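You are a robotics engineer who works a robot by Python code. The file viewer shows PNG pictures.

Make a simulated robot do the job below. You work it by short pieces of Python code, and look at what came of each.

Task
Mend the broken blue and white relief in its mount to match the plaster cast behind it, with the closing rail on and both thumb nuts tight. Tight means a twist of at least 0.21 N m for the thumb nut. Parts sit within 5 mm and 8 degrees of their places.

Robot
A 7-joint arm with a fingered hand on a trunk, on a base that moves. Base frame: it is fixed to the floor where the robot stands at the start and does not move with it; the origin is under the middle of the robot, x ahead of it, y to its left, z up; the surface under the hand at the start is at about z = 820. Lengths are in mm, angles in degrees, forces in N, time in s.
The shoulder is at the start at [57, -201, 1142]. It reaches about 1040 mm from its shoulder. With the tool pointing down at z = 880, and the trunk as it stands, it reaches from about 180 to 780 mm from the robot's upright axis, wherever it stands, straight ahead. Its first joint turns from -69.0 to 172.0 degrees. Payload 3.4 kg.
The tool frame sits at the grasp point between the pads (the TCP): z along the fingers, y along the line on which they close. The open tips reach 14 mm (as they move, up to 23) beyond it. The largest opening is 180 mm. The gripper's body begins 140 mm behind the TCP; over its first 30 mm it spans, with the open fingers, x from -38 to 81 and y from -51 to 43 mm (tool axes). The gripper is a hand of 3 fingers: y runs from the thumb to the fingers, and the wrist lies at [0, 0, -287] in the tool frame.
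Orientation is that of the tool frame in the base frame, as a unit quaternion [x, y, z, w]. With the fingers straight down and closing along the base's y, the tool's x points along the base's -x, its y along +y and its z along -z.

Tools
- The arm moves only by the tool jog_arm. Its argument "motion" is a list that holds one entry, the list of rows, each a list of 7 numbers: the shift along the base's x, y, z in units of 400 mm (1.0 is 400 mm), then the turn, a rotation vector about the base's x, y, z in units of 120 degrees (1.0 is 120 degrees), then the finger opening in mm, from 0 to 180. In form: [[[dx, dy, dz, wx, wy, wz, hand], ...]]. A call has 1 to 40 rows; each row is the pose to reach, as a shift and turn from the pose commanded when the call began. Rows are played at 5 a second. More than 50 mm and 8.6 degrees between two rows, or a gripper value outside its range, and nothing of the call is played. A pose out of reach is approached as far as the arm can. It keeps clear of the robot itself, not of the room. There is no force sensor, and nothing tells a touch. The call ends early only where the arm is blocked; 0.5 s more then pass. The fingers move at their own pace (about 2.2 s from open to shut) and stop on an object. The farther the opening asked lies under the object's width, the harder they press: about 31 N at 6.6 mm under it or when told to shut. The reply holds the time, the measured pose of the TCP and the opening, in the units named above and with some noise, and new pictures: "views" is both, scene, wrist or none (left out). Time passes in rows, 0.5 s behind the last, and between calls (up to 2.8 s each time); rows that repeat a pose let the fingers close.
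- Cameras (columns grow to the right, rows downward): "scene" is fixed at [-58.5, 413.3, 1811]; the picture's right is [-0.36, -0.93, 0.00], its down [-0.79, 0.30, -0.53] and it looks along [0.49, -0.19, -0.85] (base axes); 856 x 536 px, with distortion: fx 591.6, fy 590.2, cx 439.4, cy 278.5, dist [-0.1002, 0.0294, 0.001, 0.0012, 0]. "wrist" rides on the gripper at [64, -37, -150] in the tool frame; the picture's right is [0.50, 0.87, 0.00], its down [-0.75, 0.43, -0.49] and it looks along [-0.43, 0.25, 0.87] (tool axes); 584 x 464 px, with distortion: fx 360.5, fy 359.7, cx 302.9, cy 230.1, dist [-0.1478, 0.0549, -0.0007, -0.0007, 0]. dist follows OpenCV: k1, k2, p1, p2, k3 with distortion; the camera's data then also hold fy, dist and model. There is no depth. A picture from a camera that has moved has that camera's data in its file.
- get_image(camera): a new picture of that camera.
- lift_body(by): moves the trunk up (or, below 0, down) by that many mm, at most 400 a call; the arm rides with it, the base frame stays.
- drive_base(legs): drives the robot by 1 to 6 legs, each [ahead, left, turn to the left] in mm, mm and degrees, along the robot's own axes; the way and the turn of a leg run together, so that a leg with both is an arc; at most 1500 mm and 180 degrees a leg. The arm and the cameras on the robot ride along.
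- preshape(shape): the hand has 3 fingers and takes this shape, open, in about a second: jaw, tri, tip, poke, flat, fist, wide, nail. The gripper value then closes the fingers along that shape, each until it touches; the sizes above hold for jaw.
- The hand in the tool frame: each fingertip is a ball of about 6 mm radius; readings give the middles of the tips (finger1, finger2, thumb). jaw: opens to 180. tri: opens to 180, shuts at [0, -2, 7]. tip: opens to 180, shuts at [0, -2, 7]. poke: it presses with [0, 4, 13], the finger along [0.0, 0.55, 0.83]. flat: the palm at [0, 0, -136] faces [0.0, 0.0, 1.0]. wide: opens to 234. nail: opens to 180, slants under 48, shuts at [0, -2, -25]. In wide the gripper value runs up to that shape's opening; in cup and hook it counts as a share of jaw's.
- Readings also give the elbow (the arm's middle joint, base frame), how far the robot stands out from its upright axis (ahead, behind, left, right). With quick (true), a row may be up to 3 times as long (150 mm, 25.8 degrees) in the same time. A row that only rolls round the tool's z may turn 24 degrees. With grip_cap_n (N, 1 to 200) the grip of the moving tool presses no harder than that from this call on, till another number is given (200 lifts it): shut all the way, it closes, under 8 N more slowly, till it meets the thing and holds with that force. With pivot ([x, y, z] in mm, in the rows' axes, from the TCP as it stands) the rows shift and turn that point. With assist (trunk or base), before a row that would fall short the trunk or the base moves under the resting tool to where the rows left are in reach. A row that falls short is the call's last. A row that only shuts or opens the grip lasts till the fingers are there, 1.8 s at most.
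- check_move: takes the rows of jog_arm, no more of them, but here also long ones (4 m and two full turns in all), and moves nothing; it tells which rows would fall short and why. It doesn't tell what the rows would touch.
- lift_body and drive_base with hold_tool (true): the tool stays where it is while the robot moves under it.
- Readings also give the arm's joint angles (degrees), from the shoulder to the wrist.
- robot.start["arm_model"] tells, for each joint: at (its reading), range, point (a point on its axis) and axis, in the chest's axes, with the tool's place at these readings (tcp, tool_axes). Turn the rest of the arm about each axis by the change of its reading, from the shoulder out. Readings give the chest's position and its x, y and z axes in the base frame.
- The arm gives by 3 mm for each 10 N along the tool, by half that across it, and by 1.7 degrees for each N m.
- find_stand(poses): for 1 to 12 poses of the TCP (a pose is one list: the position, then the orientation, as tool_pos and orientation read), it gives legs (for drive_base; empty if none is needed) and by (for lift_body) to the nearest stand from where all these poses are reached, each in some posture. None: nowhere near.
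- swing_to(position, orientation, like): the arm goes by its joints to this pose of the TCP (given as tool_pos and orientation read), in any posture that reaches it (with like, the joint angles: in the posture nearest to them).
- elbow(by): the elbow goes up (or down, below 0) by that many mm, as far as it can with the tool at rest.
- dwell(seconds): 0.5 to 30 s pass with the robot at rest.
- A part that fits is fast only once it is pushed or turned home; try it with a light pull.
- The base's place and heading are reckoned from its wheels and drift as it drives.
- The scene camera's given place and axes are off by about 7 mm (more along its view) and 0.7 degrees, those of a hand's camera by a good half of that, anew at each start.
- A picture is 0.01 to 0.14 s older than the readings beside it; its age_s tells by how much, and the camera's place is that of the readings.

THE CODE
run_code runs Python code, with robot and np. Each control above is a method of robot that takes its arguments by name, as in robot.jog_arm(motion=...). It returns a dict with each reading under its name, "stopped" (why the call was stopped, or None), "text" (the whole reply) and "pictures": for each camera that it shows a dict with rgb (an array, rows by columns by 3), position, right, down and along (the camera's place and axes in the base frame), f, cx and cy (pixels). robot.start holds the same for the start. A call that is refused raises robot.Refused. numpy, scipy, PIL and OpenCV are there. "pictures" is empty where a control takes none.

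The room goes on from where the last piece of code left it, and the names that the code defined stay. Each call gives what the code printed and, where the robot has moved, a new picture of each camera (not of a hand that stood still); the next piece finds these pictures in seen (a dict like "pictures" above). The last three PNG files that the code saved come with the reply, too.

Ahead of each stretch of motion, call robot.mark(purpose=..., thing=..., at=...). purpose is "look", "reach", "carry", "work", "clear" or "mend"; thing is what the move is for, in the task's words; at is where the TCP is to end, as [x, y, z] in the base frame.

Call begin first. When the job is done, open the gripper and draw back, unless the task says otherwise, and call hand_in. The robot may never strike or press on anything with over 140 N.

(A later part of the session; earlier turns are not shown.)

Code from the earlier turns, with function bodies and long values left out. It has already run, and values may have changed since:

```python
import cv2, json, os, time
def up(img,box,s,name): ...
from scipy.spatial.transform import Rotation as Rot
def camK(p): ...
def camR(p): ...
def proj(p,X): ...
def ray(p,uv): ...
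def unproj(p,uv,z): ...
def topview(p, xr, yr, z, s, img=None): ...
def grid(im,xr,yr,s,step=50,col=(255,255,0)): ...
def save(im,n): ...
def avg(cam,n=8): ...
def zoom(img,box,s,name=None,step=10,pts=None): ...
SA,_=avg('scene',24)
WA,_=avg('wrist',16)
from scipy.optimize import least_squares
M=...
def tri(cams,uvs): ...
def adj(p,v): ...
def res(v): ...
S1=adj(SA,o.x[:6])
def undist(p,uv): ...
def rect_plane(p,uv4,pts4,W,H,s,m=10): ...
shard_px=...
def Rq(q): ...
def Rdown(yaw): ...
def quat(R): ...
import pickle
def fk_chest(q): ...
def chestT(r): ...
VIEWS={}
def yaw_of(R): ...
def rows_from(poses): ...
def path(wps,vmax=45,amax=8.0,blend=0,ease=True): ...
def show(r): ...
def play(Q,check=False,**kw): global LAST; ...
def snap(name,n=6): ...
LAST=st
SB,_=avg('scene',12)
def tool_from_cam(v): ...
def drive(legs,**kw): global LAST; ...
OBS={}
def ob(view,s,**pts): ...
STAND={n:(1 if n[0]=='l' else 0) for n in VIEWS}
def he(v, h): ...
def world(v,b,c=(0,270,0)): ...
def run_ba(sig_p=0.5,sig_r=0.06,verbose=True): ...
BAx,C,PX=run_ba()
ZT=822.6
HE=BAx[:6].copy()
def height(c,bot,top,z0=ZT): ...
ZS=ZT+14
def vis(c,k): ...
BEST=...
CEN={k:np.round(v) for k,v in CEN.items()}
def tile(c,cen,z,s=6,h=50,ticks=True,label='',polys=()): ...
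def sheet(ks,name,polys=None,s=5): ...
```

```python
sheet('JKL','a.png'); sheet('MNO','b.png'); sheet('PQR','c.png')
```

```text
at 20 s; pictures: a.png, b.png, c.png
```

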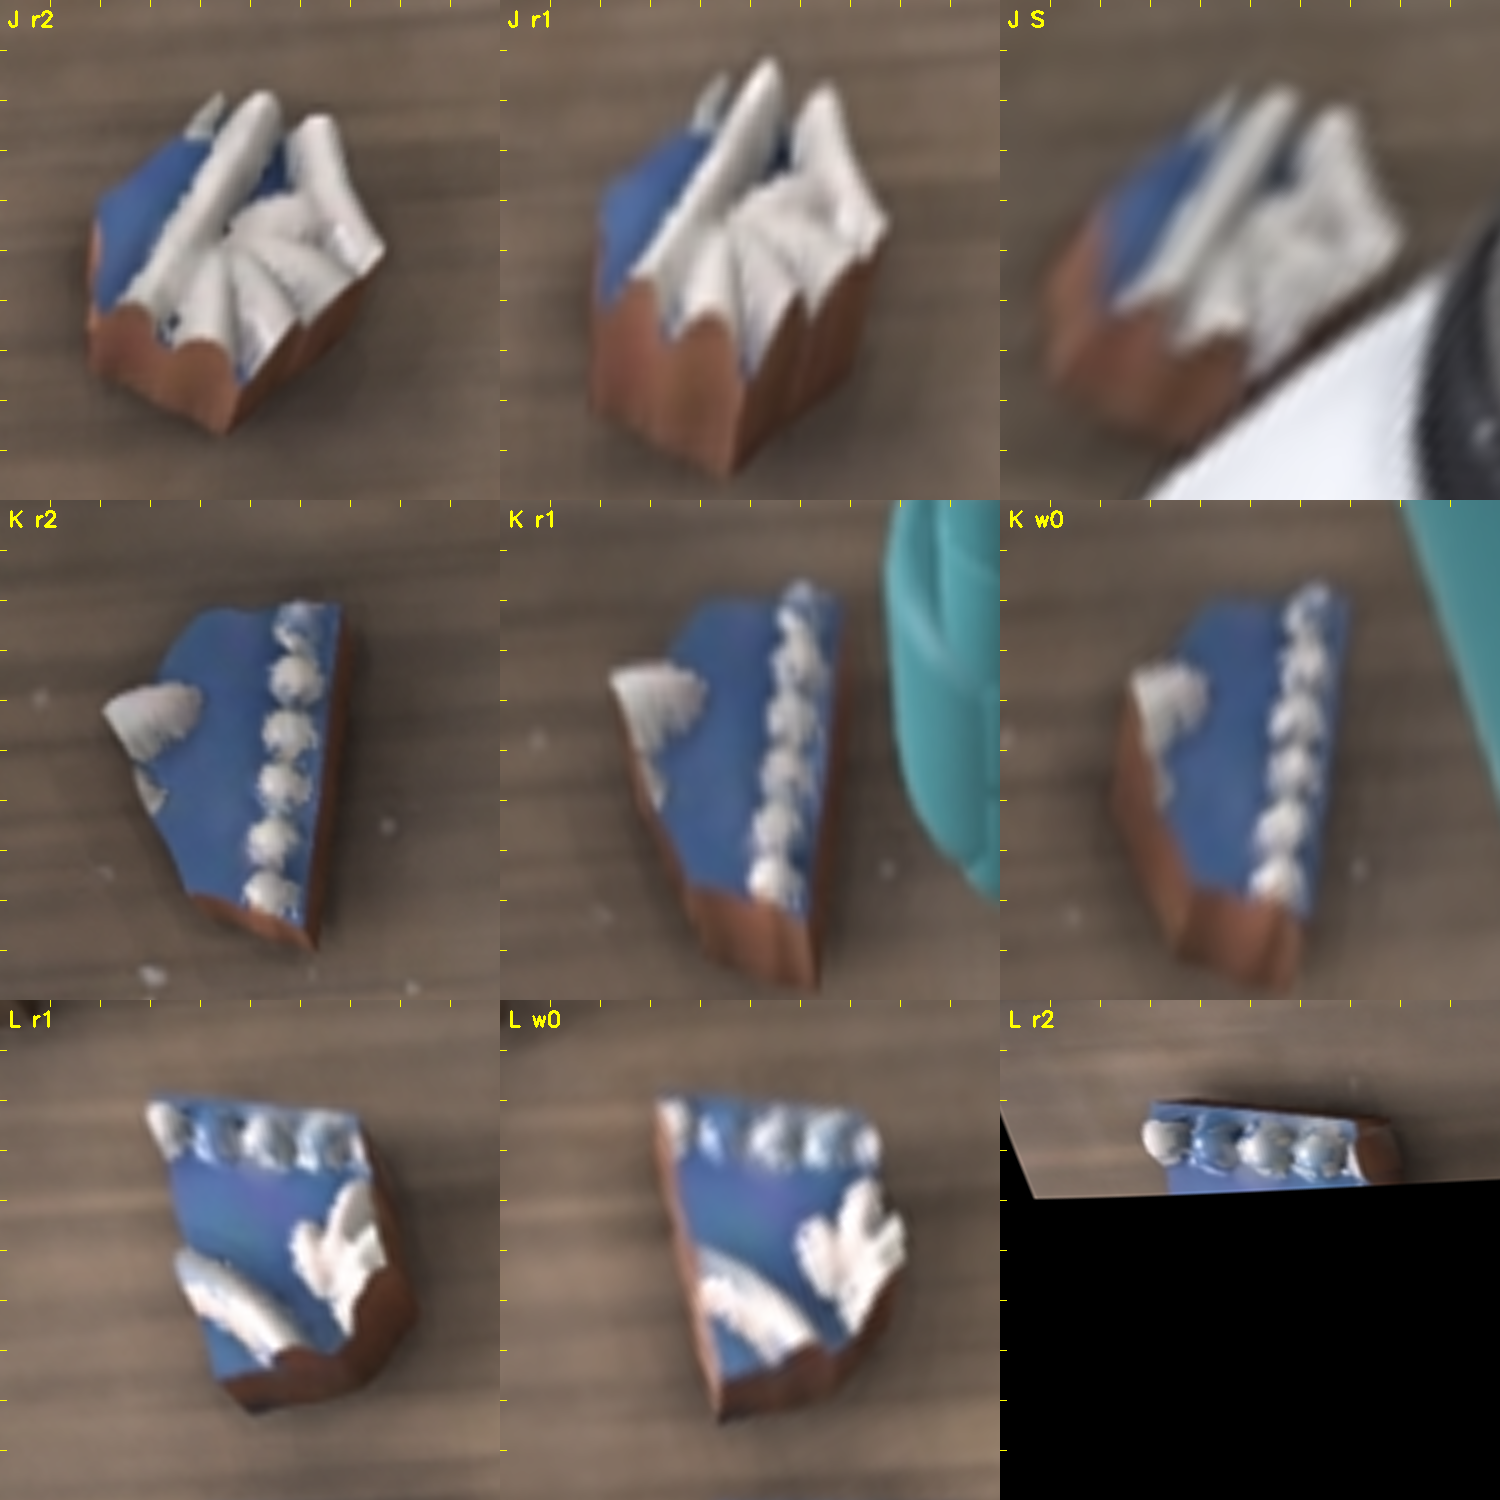

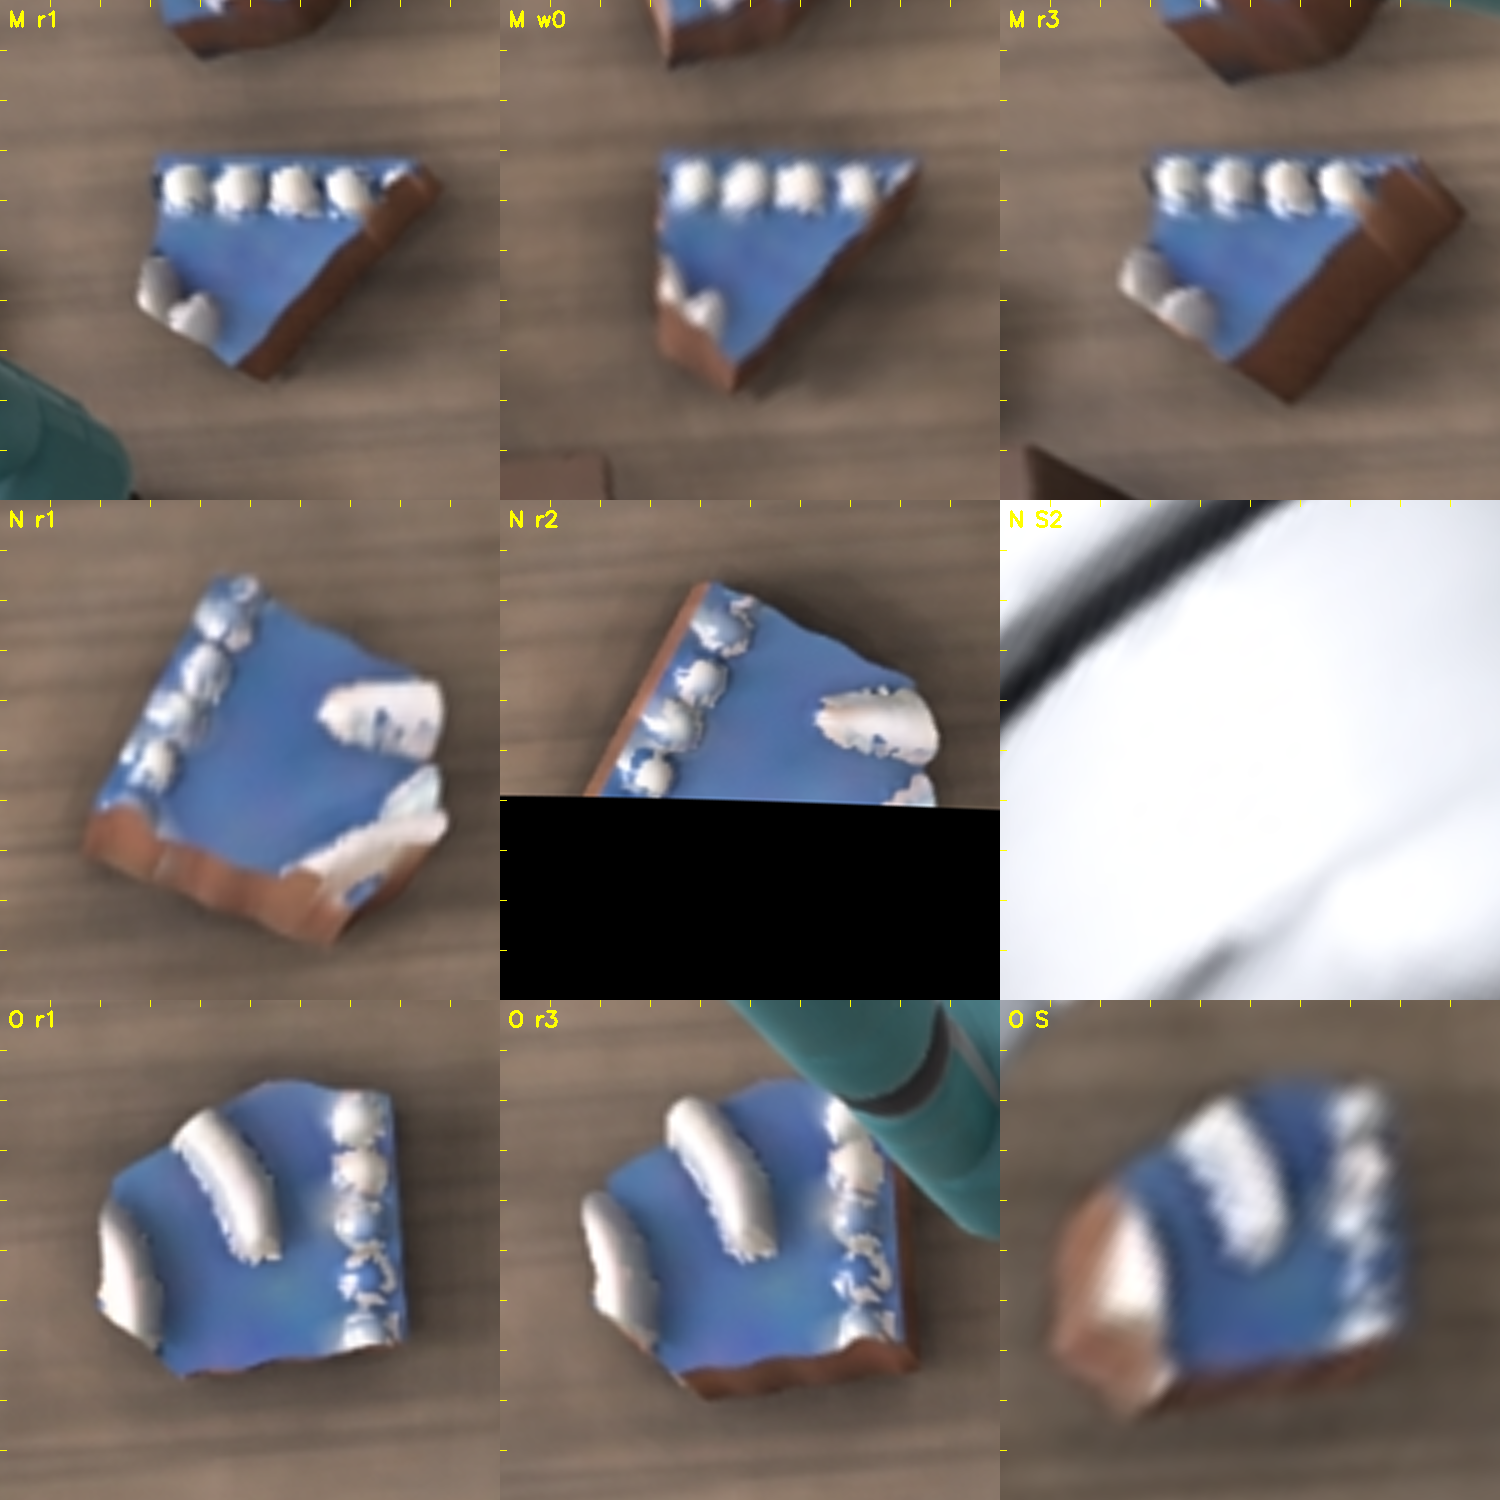

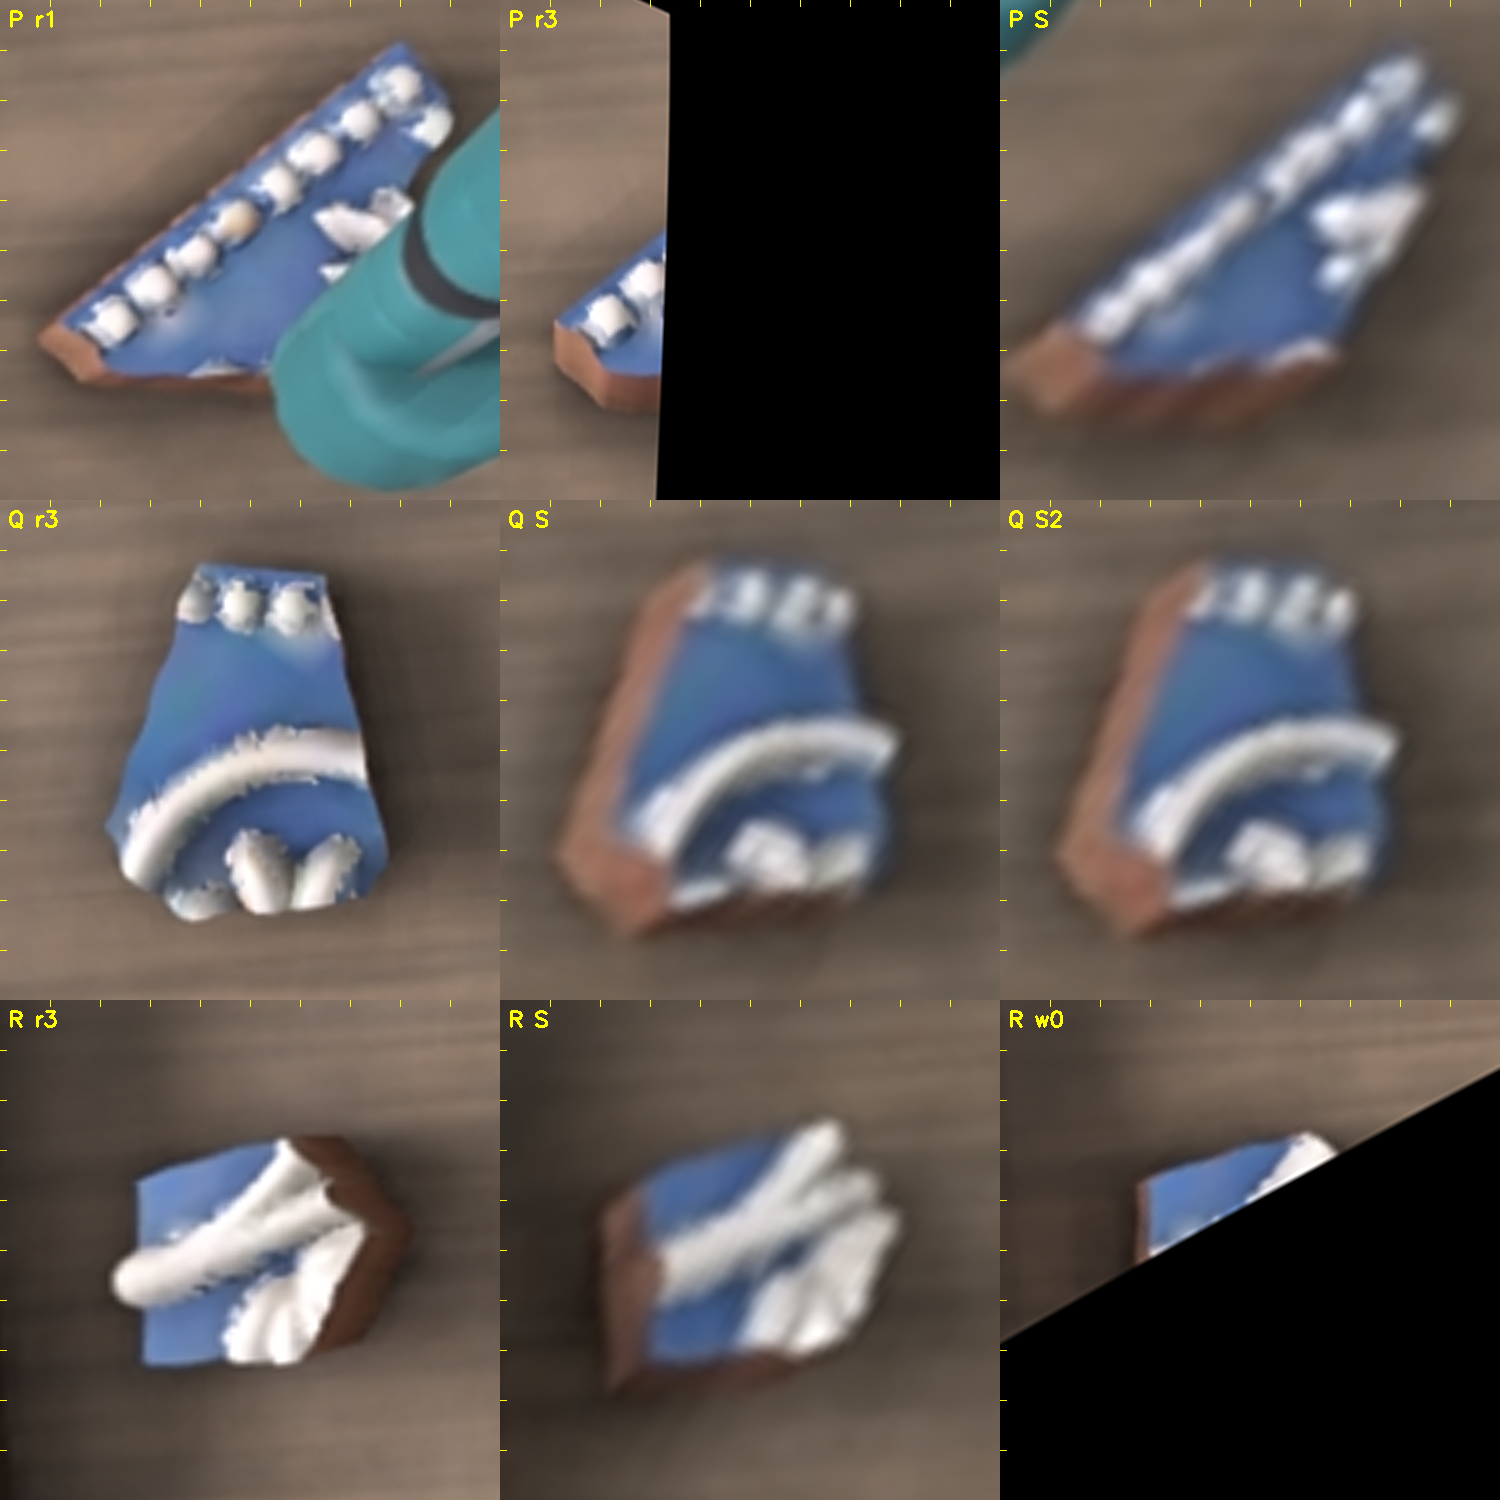

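```python
TP={'A':[(255,355),(122,265),(200,135),(368,185)],
'B':[(112,295),(165,152),(262,122),(366,222),(288,366)],
'C':[(420,98),(358,382),(215,374),(106,240),(112,168)],
'D':[(423,323),(137,378),(80,92),(360,102)],
'E':[(258,100),(348,122),(395,248),(303,378),(172,380),(105,195)],
'F':[(382,98),(387,402),(135,366),(72,240),(150,105)],
'G':[(180,120),(342,122),(405,222),(365,338),(115,375),(110,165)],
'H':[(365,415),(345,427),(112,292),(155,112),(192,95),(305,135)],
'I':[(428,122),(441,338),(40,372),(30,345),(165,100)],
'J':[(100,203),(215,130),(310,165),(362,268),(243,380),(105,305)],
'K':[(340,103),(302,428),(188,393),(122,228),(200,108)],
'L':[(150,100),(357,117),(387,273),(337,353),(215,380)],
'M':[(155,157),(418,160),(235,365),(160,315)],
'N':[(96,312),(212,82),(420,185),(432,345),(345,405)],
'O':[(392,95),(407,341),(178,378),(100,300),(113,185),(272,80)],
'P':[(60,320),(400,42),(455,108),(325,372),(105,373)],
'Q':[(198,63),(326,75),(388,355),(368,395),(180,422),(107,325)],
'R':[(135,183),(300,136),(373,228),(322,342),(143,365)]}
# local shard coordinates: world-aligned x,y about CEN
POLY={k:np.array([((250-r)/5,(250-c)/5) for c,r in v]) for k,v in TP.items()}
def R2(a): a=np.radians(a); return np.array([[np.cos(a),-np.sin(a)],[np.sin(a),np.cos(a)]])
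def ap(pose,P): return np.asarray(P)@R2(pose[2]).T+pose[:2]
def inv(pose): return np.r_[-R2(-pose[2])@pose[:2],-pose[2]]
def comp(a,b): return np.r_[ap(a,b[:2]),a[2]+b[2]]
# mount frame: origin at inner far-left corner, x ahead (negative inside), y left (negative inside)
def place_edge(k,i,start,d):
    P=POLY[k]; e=P[(i+1)%len(P)]-P[i]; th=np.degrees(np.arctan2(d[1],d[0])-np.arctan2(e[1],e[0]))
    return np.r_[np.array(start)-R2(th)@P[i],th],np.linalg.norm(e)
POSE={}
WR,HR=249.,168.
pos=np.array([0,0.])
for k,i in (('A',0),('M',0),('H',0),('N',0),('F',0),('I',0)):
    POSE[k],L=place_edge(k,i,pos,(0,-1)); pos=pos+np.array([0,-L-1])
print(pos); pos=np.array([-HR,-WR])
for k,i in (('P',1),('C',0),('K',0),('O',0),('D',0)):
    POSE[k],L=place_edge(k,i,pos,(0,1)); pos=pos+np.array([0,L+1])
print(pos); pos=np.array([-HR+59.5,0])
for k,i in (('Q',0),('L',0)):
    POSE[k],L=place_edge(k,i,pos,(1,0)); pos=pos+np.array([L+1,0])
print(pos)
def render(POSE,s=5,m=15,outl=True,POLYS=None,lab=True):
    POLYS=POLYS or POLY
    X,Y=np.meshgrid(m-np.arange(int((HR+2*m)*s))/s,m-np.arange(int((WR+2*m)*s))/s,indexing='ij')
    im=np.full(X.shape+(3,),60,np.uint8)
    for k,p in POSE.items():
        L=ap(inv(p),np.stack([X,Y],-1))+CEN[k]; c=C[BEST[k][0]]
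        uv=proj(c,np.concatenate([L,np.full(X.shape+(1,),ZS)],-1)).astype(np.float32)
        t=cv2.remap(c['rgb'],uv[...,0],uv[...,1],cv2.INTER_CUBIC)
        q=((m-ap(p,POLYS[k]))[:,::-1]*s); mask=np.zeros(X.shape,np.uint8); cv2.fillPoly(mask,[np.round(q*16).astype(np.int32)],1,8,4)
        im[mask>0]=t[mask>0]
    for k,p in POSE.items():
        q=((m-ap(p,POLYS[k]))[:,::-1]*s)
        if outl: cv2.polylines(im,[np.round(q*16).astype(np.int32)],True,(255,60,60),1,cv2.LINE_AA,4)
        if lab:
            q=((m-ap(p,POLY[k]))[:,::-1]*s)
            cv2.putText(im,k,tuple(q.mean(0).astype(int)),0,1,(255,255,0),2)
            if lab>1:
              for i,a in enumerate(q): cv2.putText(im,str(i),tuple((a+(q.mean(0)-a)/np.linalg.norm(q.mean(0)-a)*18+[-5,5]).astype(int)),0,0.5,(0,255,0),2)
    return im
save(render(POSE,lab=2),'a.png')
```

```text
[   0.         -250.99180115]
[-168.            4.30258481]
[-39.2483672   0.       ]
at 20 s; pictures: a.png
```

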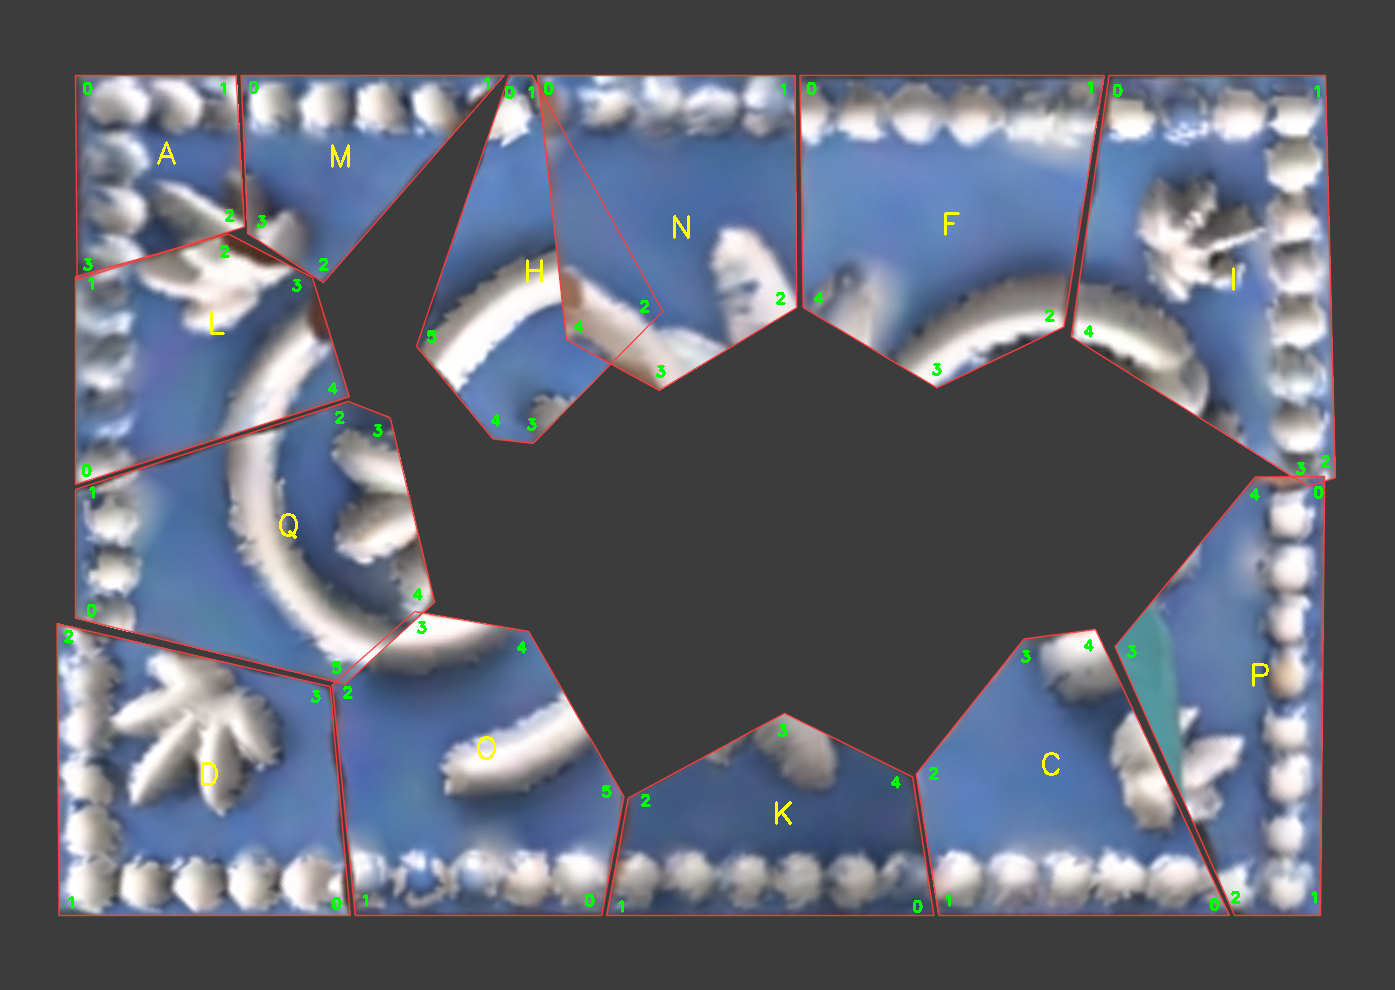

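```python
JUN=['A1 M0','A2 M3 L2','A3 L1','M1 H0','H1 N0','M2 L3 H5','L4 Q2 H4','Q3 H3 E5','H2 N4 E0','N1 F0','N2 F4 J4','N3 E1 J3','F3 J5 G2','F1 I0','F2 I4 G3','I3 P4 G4','I2 P0','P3 C4 G5','P2 C0','C3 B4 G0','C2 K4 B0','C1 K0','K3 R3 B1','R2 B2 J1','B3 J0 G1','R1 E2 J2','K2 O5 R4','K1 O0','O4 E3 R0','O3 Q4 E4','O2 Q5 D3','O1 D0','D2 Q0','Q1 L0']
JUN=[[(s[0],int(s[1])) for s in j.split()] for j in JUN]
SIDE={'top':'A0 A1 M0 M1 H0 H1 N0 N1 F0 F1 I0 I1','bot':'P1 P2 C0 C1 K0 K1 O0 O1 D0 D1','left':'D1 D2 Q0 Q1 L0 L1 A3 A0','right':'I1 I2 P0 P1'}
KS=list(TP)
def fit2(P,Q):
    pc,qc=P.mean(0),Q.mean(0); H=(P-pc).T@(Q-qc); th=np.degrees(np.arctan2(H[0,1]-H[1,0],H[0,0]+H[1,1])); return np.r_[qc-R2(th)@pc,th]
del POSE['H']
for k in 'HEGRBJ':
    a=[];b=[]
    for j in JUN:
        me=[i for kk,i in j if kk==k]; ot=[ap(POSE[kk],POLY[kk][i]) for kk,i in j if kk in POSE and kk!=k]
        if me and ot: a.append(POLY[k][me[0]]); b.append(np.mean(ot,0))
    POSE[k]=fit2(np.array(a),np.array(b))
def offs(P,g):
    # grow a clockwise(in picture) polygon by g
    n=len(P); out=[]; c=P.mean(0)
    for i in range(n):
        e1=P[i]-P[i-1]; e2=P[(i+1)%n]-P[i]; ns=[]
        for e,m in ((e1,(P[i]+P[i-1])/2),(e2,(P[i]+P[(i+1)%n])/2)):
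            v=np.array([e[1],-e[0]])/np.linalg.norm(e); ns.append(v if v@(m-c)>0 else -v)
        out.append(P[i]+g*(ns[0]+ns[1])/(1+ns[0]@ns[1]))
    return np.array(out)
def jres(x):
    g,W,H=x[-3:]; V={k:ap(x[3*i:3*i+3],offs(POLY[k],g)) for i,k in enumerate(KS)}; r=[]
    for j in JUN:
        p=np.array([V[k][i] for k,i in j]); r+=list((p-p.mean(0)).ravel())
    for s,(ax,val) in {'top':(0,g),'bot':(0,-H-g),'left':(1,g),'right':(1,-W-g)}.items():
        r+=[2*(V[t[0]][int(t[1])][ax]-val) for t in SIDE[s].split()]
    jres.V=V
    return np.array(r)
o=least_squares(jres,np.r_[np.concatenate([POSE[k] for k in KS]),0.3,249,168],loss='soft_l1',f_scale=0.6); print(o.x[-3:],o.cost); jres(o.x)
for j in JUN:
    p=np.array([jres.V[k][i] for k,i in j]); e=np.linalg.norm(p-p.mean(0),axis=1)
    if e.max()>1: print(j,e.round(1))
for i,k in enumerate(KS): POSE[k]=o.x[3*i:3*i+3]; print(k,POSE[k].round(1))
WR,HR=o.x[-2:]
save(render(POSE,lab=1),'a.png'); save(render(POSE,lab=0,outl=False),'b.png')
# mount frame
for a,b in (('inL','inR'),('inL','eLi'),('inR','eRi'),('studL','studR'),('holeL','holeR'),('oFL','oFR')):
    if a in PX and b in PX: d=PX[b]-PX[a]; print(a,b,np.linalg.norm(d).round(1),np.degrees(np.arctan2(d[1],d[0])).round(2))
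```

```text
[  0.33428021 248.33338834 168.20369181] 32.692063579108165
[('A', 2), ('M', 3), ('L', 2)] [1.5 0.4 1.8]
[('N', 3), ('E', 1), ('J', 3)] [0.2 2.  2.2]
[('F', 3), ('J', 5), ('G', 2)] [0.9 2.2 2. ]
[('I', 3), ('P', 4), ('G', 4)] [5.  3.6 1.5]
[('P', 3), ('C', 4), ('G', 5)] [2.  2.2 0.8]
[('C', 3), ('B', 4), ('G', 0)] [2.2 1.4 1. ]
[('K', 3), ('R', 3), ('B', 1)] [2.5 0.1 2.4]
[('R', 2), ('B', 2), ('J', 1)] [0.5 2.3 2.1]
[('R', 1), ('E', 2), ('J', 2)] [0.3 2.  2.2]
[('O', 4), ('E', 3), ('R', 0)] [1.4 1.6 0.2]
A [ -16.8  -12.4 -146.3]
B [-110.7 -167.1   75.6]
C [-141.5 -195.6  -77.9]
D [-147.3  -27.2  -11.1]
E [-84.1 -91.   -9.7]
F [ -26.9 -173.    89. ]
G [ -80.8 -199.   135.9]
H [-36.9 -73.5 127.3]
I [ -36.8 -227.4   85.3]
J [ -72.4 -138.5  172.4]
K [-153.6 -142.5  -83.2]
L [-60.3 -28.4  94.3]
M [-18.3 -51.2   0.6]
N [ -22.  -116.1  -62.9]
O [-138.   -79.2  266.3]
P [-118.6 -235.3  230.7]
Q [-95.2 -36.3  95.1]
R [-114.  -122.4   25. ]
inL inR 251.0 -85.19
inL eLi 169.0 -175.22
studL studR 303.5 -84.97
holeL holeR 303.5 -106.13
oFL oFR 286.3 -85.16
at 20 s; pictures: a.png, b.png
```

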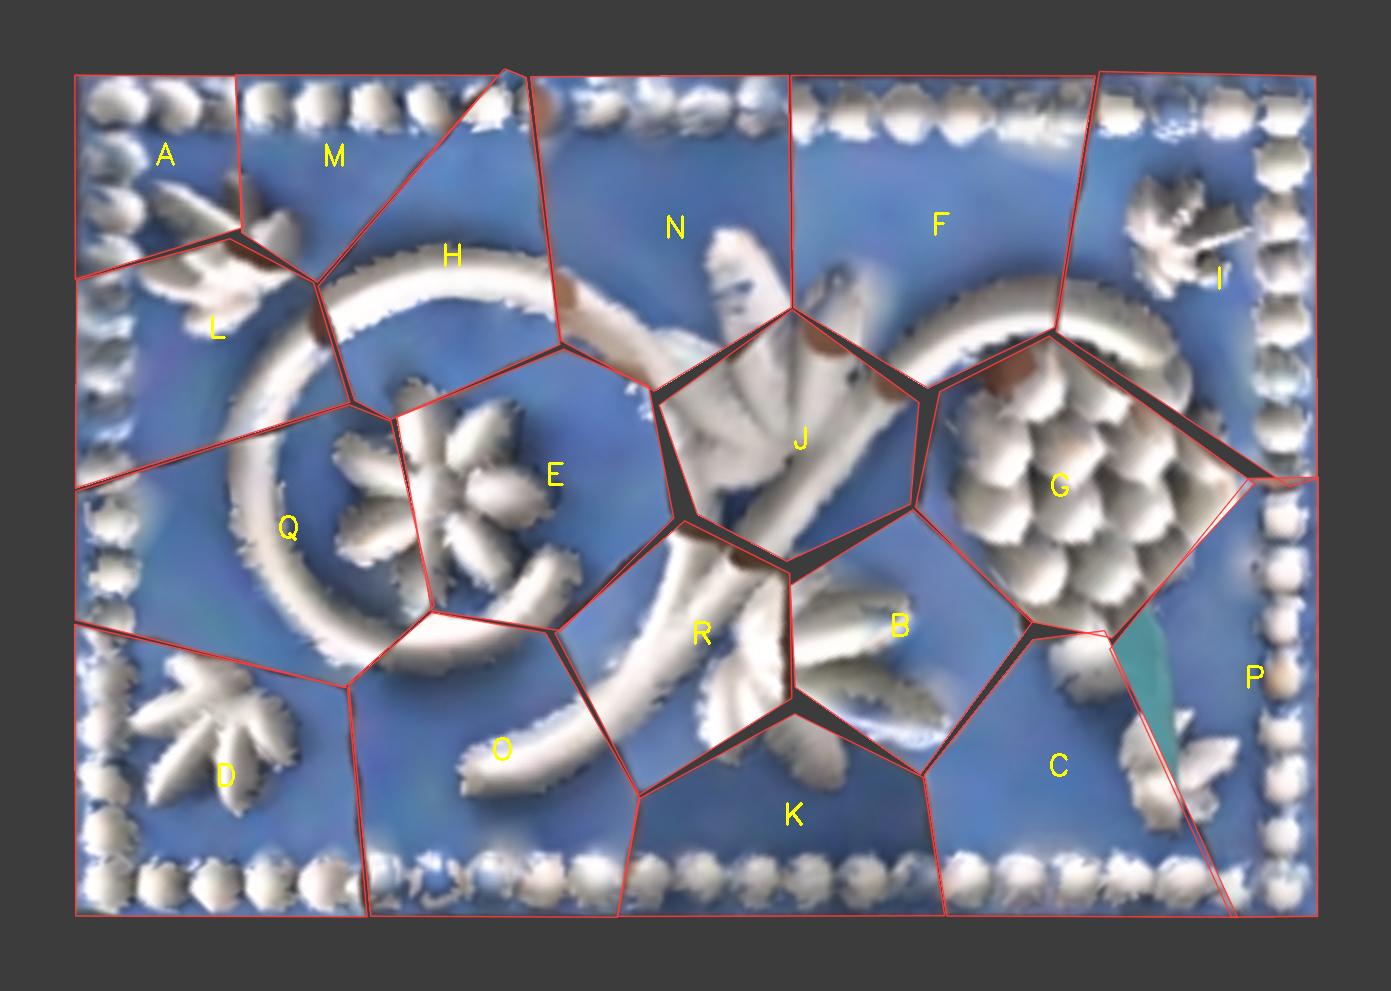

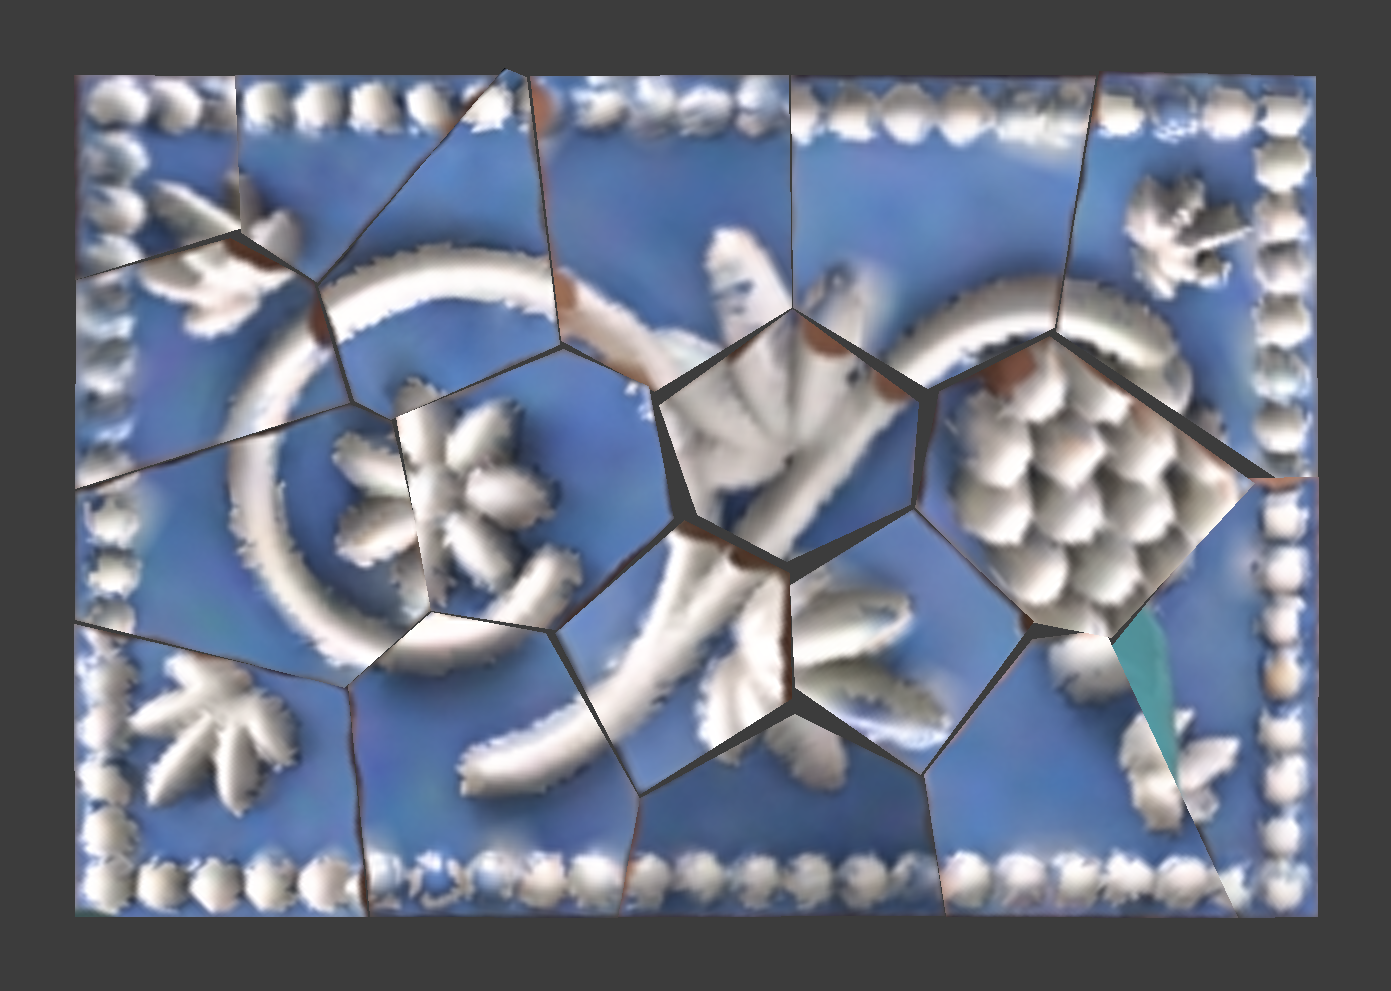

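```python
UNC=set('A2 L2 J1 J2 J3 J5 B1 B2 I3 I2 G4 G5 C4 P3 K3 E5 N3 G0 G2 R2 H0 H1 B4'.split())
def jres2(x):
    g,W,H=x[-3:]; V={k:ap(x[3*i:3*i+3],offs(POLY[k],g)) for i,k in enumerate(KS)}; r=[]; J=[]
    for j in JUN:
        p=np.array([V[k][i] for k,i in j]); w=np.array([0.25 if k+str(i) in UNC else 1 for k,i in j]); m=(p*w[:,None]**2).sum(0)/(w**2).sum(); J.append(m)
        r+=list(((p-m)*w[:,None]).ravel())
    for s,(ax,val) in {'top':(0,g),'bot':(0,-H-g),'left':(1,g),'right':(1,-W-g)}.items():
        r+=[(0.3 if t in UNC else 2)*(V[t[0]][int(t[1])][ax]-val) for t in SIDE[s].split()]
    jres2.V=V; jres2.J=J
    return np.array(r)
o=least_squares(jres2,np.r_[np.concatenate([POSE[k] for k in KS]),0.3,WR,HR],loss='soft_l1',f_scale=0.5); print(o.x[-3:],o.cost); jres2(o.x)
GAP,WR,HR=o.x[-3:]
for i,k in enumerate(KS): POSE[k]=o.x[3*i:3*i+3]
V={k:v.copy() for k,v in jres2.V.items()}
for j,m in zip(JUN,jres2.J):
    for k,i in j: V[k][i]=m
for s,(ax,val) in {'top':(0,GAP),'bot':(0,-HR-GAP),'left':(1,GAP),'right':(1,-WR-GAP)}.items():
    for t in SIDE[s].split(): V[t[0]][int(t[1])][ax]=val
PL={k:ap(inv(POSE[k]),offs(V[k],-GAP)) for k in KS}   # consensus outline in shard coordinates
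save(render(POSE,lab=1,POLYS=PL),'a.png')
S4,_=avg('scene',16); C['S4']=adj(S4,BAx[9:15])
a=zoom(VIEWS['r2']['rgb'],(270,325,340,405),7,step=0); b=zoom(VIEWS['l2']['rgb'],(475,65,565,145),7,step=0); c=zoom(S4['rgb'],(250,262,290,302),14,step=0)
save(np.hstack([a,b,c]),'b.png')
```

```text
[1.84054297e-01 2.48411940e+02 1.67349922e+02] 9.441131739701259
at 20 s; pictures: a.png, b.png
```

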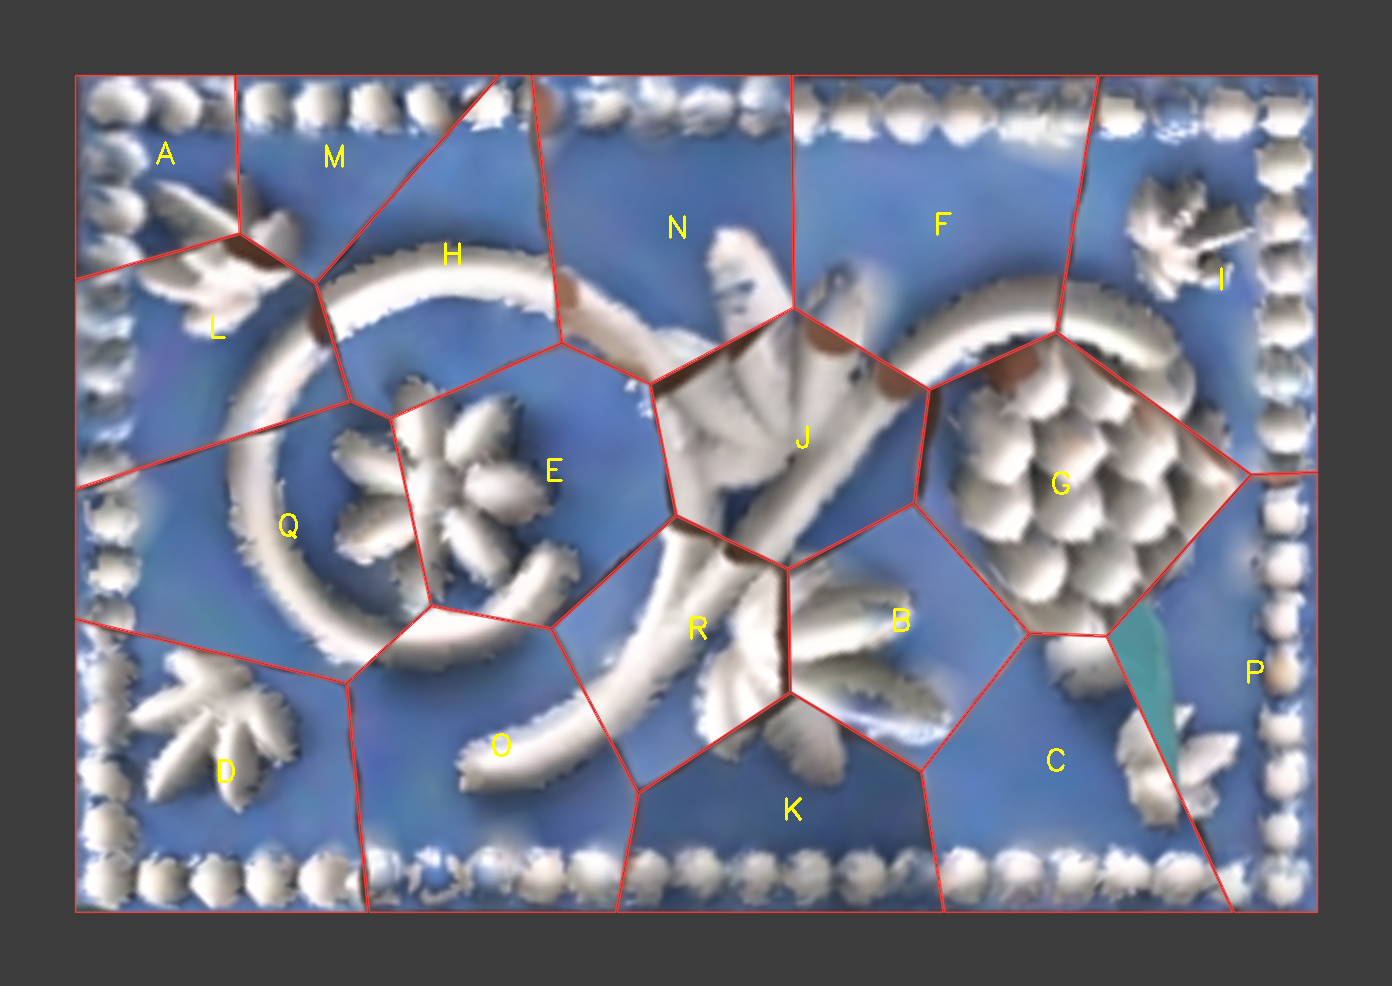

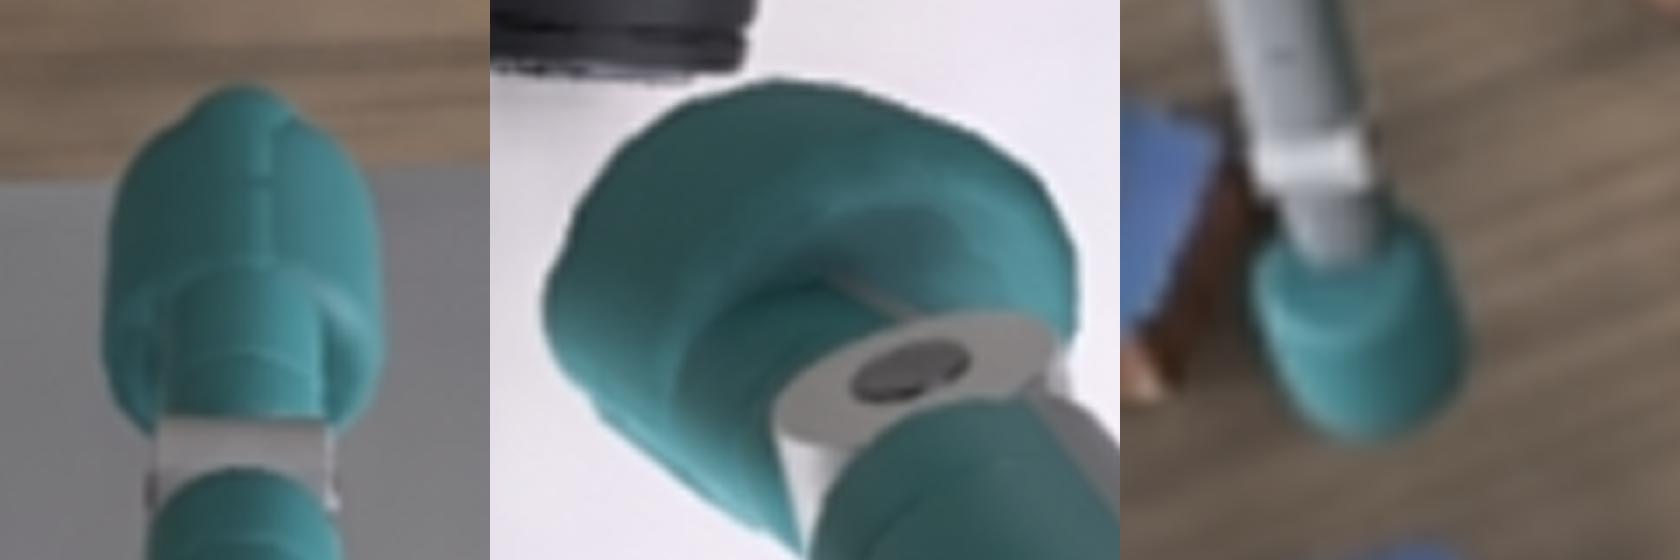

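```python
# mean nominal camera mount from readings
offs_=[];rots=[]
for n,v in VIEWS.items():
    r=v['read']; R=Rq(r['orientation']); offs_.append(R.T@(v['position']-r['tool_pos'])); rots.append(camR(v)@R)
print(np.round(offs_,1), np.mean(offs_,0)); CAM_R=Rot.from_matrix(np.array(rots)).mean().as_matrix(); print(CAM_R.round(4))
CAM_T=np.array([64*0+63.7,-36.8,-150.3])
def cam_in_tool(h):
    v={k:WA[k] for k in ('f','fy','cx','cy','dist')}; v['position']=CAM_T.copy(); v['right'],v['down'],v['along']=CAM_R; return he(v,h)
ct=cam_in_tool(HE); print(ct['position'],camR(ct).round(4))
tipsT=np.array(LAST['fingertips'])
def ball_sil(c,ctr,r,n=40):
    d=ctr-c['position']; d/=np.linalg.norm(d); a=np.cross(d,[0,0,1.]); a/=np.linalg.norm(a); b=np.cross(d,a); t=np.linspace(0,2*np.pi,n)[:,None]
    return proj(c,ctr+r*(np.cos(t)*a+np.sin(t)*b))
for dz in (-2,0,2):
    c2=dict(ct); c2['position']=ct['position']+[0,0,dz]; s=ball_sil(c2,tipsT[1],6); print(dz,s[s[:,1].argmin()],s.mean(0))
zoom(VIEWS['r2']['rgb'],(275,325,335,385),14,'a.png',step=5,pts=ball_sil(ct,tipsT[1],6));
```

```text
[[  63.9  -36.4 -151. ]
 [  62.9  -37.3 -152.4]
 [  63.2  -36.9 -150. ]
 [  64.5  -35.5 -150.5]
 [  64.6  -36.1 -150. ]
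 [  63.2  -35.  -150.1]
 [  64.8  -37.  -151. ]
 [  65.   -37.7 -152.1]
 [  63.5  -36.9 -150.3]] [  63.95753835  -36.51582842 -150.811615  ]
[[ 5.003e-01  8.659e-01 -2.000e-04]
 [-7.538e-01  4.354e-01 -4.922e-01]
 [-4.261e-01  2.464e-01  8.705e-01]]
[  62.79463226  -38.12174587 -149.70033444] [[ 0.503   0.8643  0.0036]
 [-0.7541  0.4409 -0.4867]
 [-0.4222  0.2421  0.8736]]
-2 [304.96149972 333.7224261 ] [305.60965832 343.46506571]
0 [304.96422846 336.04062744] [305.61686809 345.86179686]
2 [304.9669494  338.39135697] [305.62412378 348.29237452]
at 20 s; pictures: a.png
```

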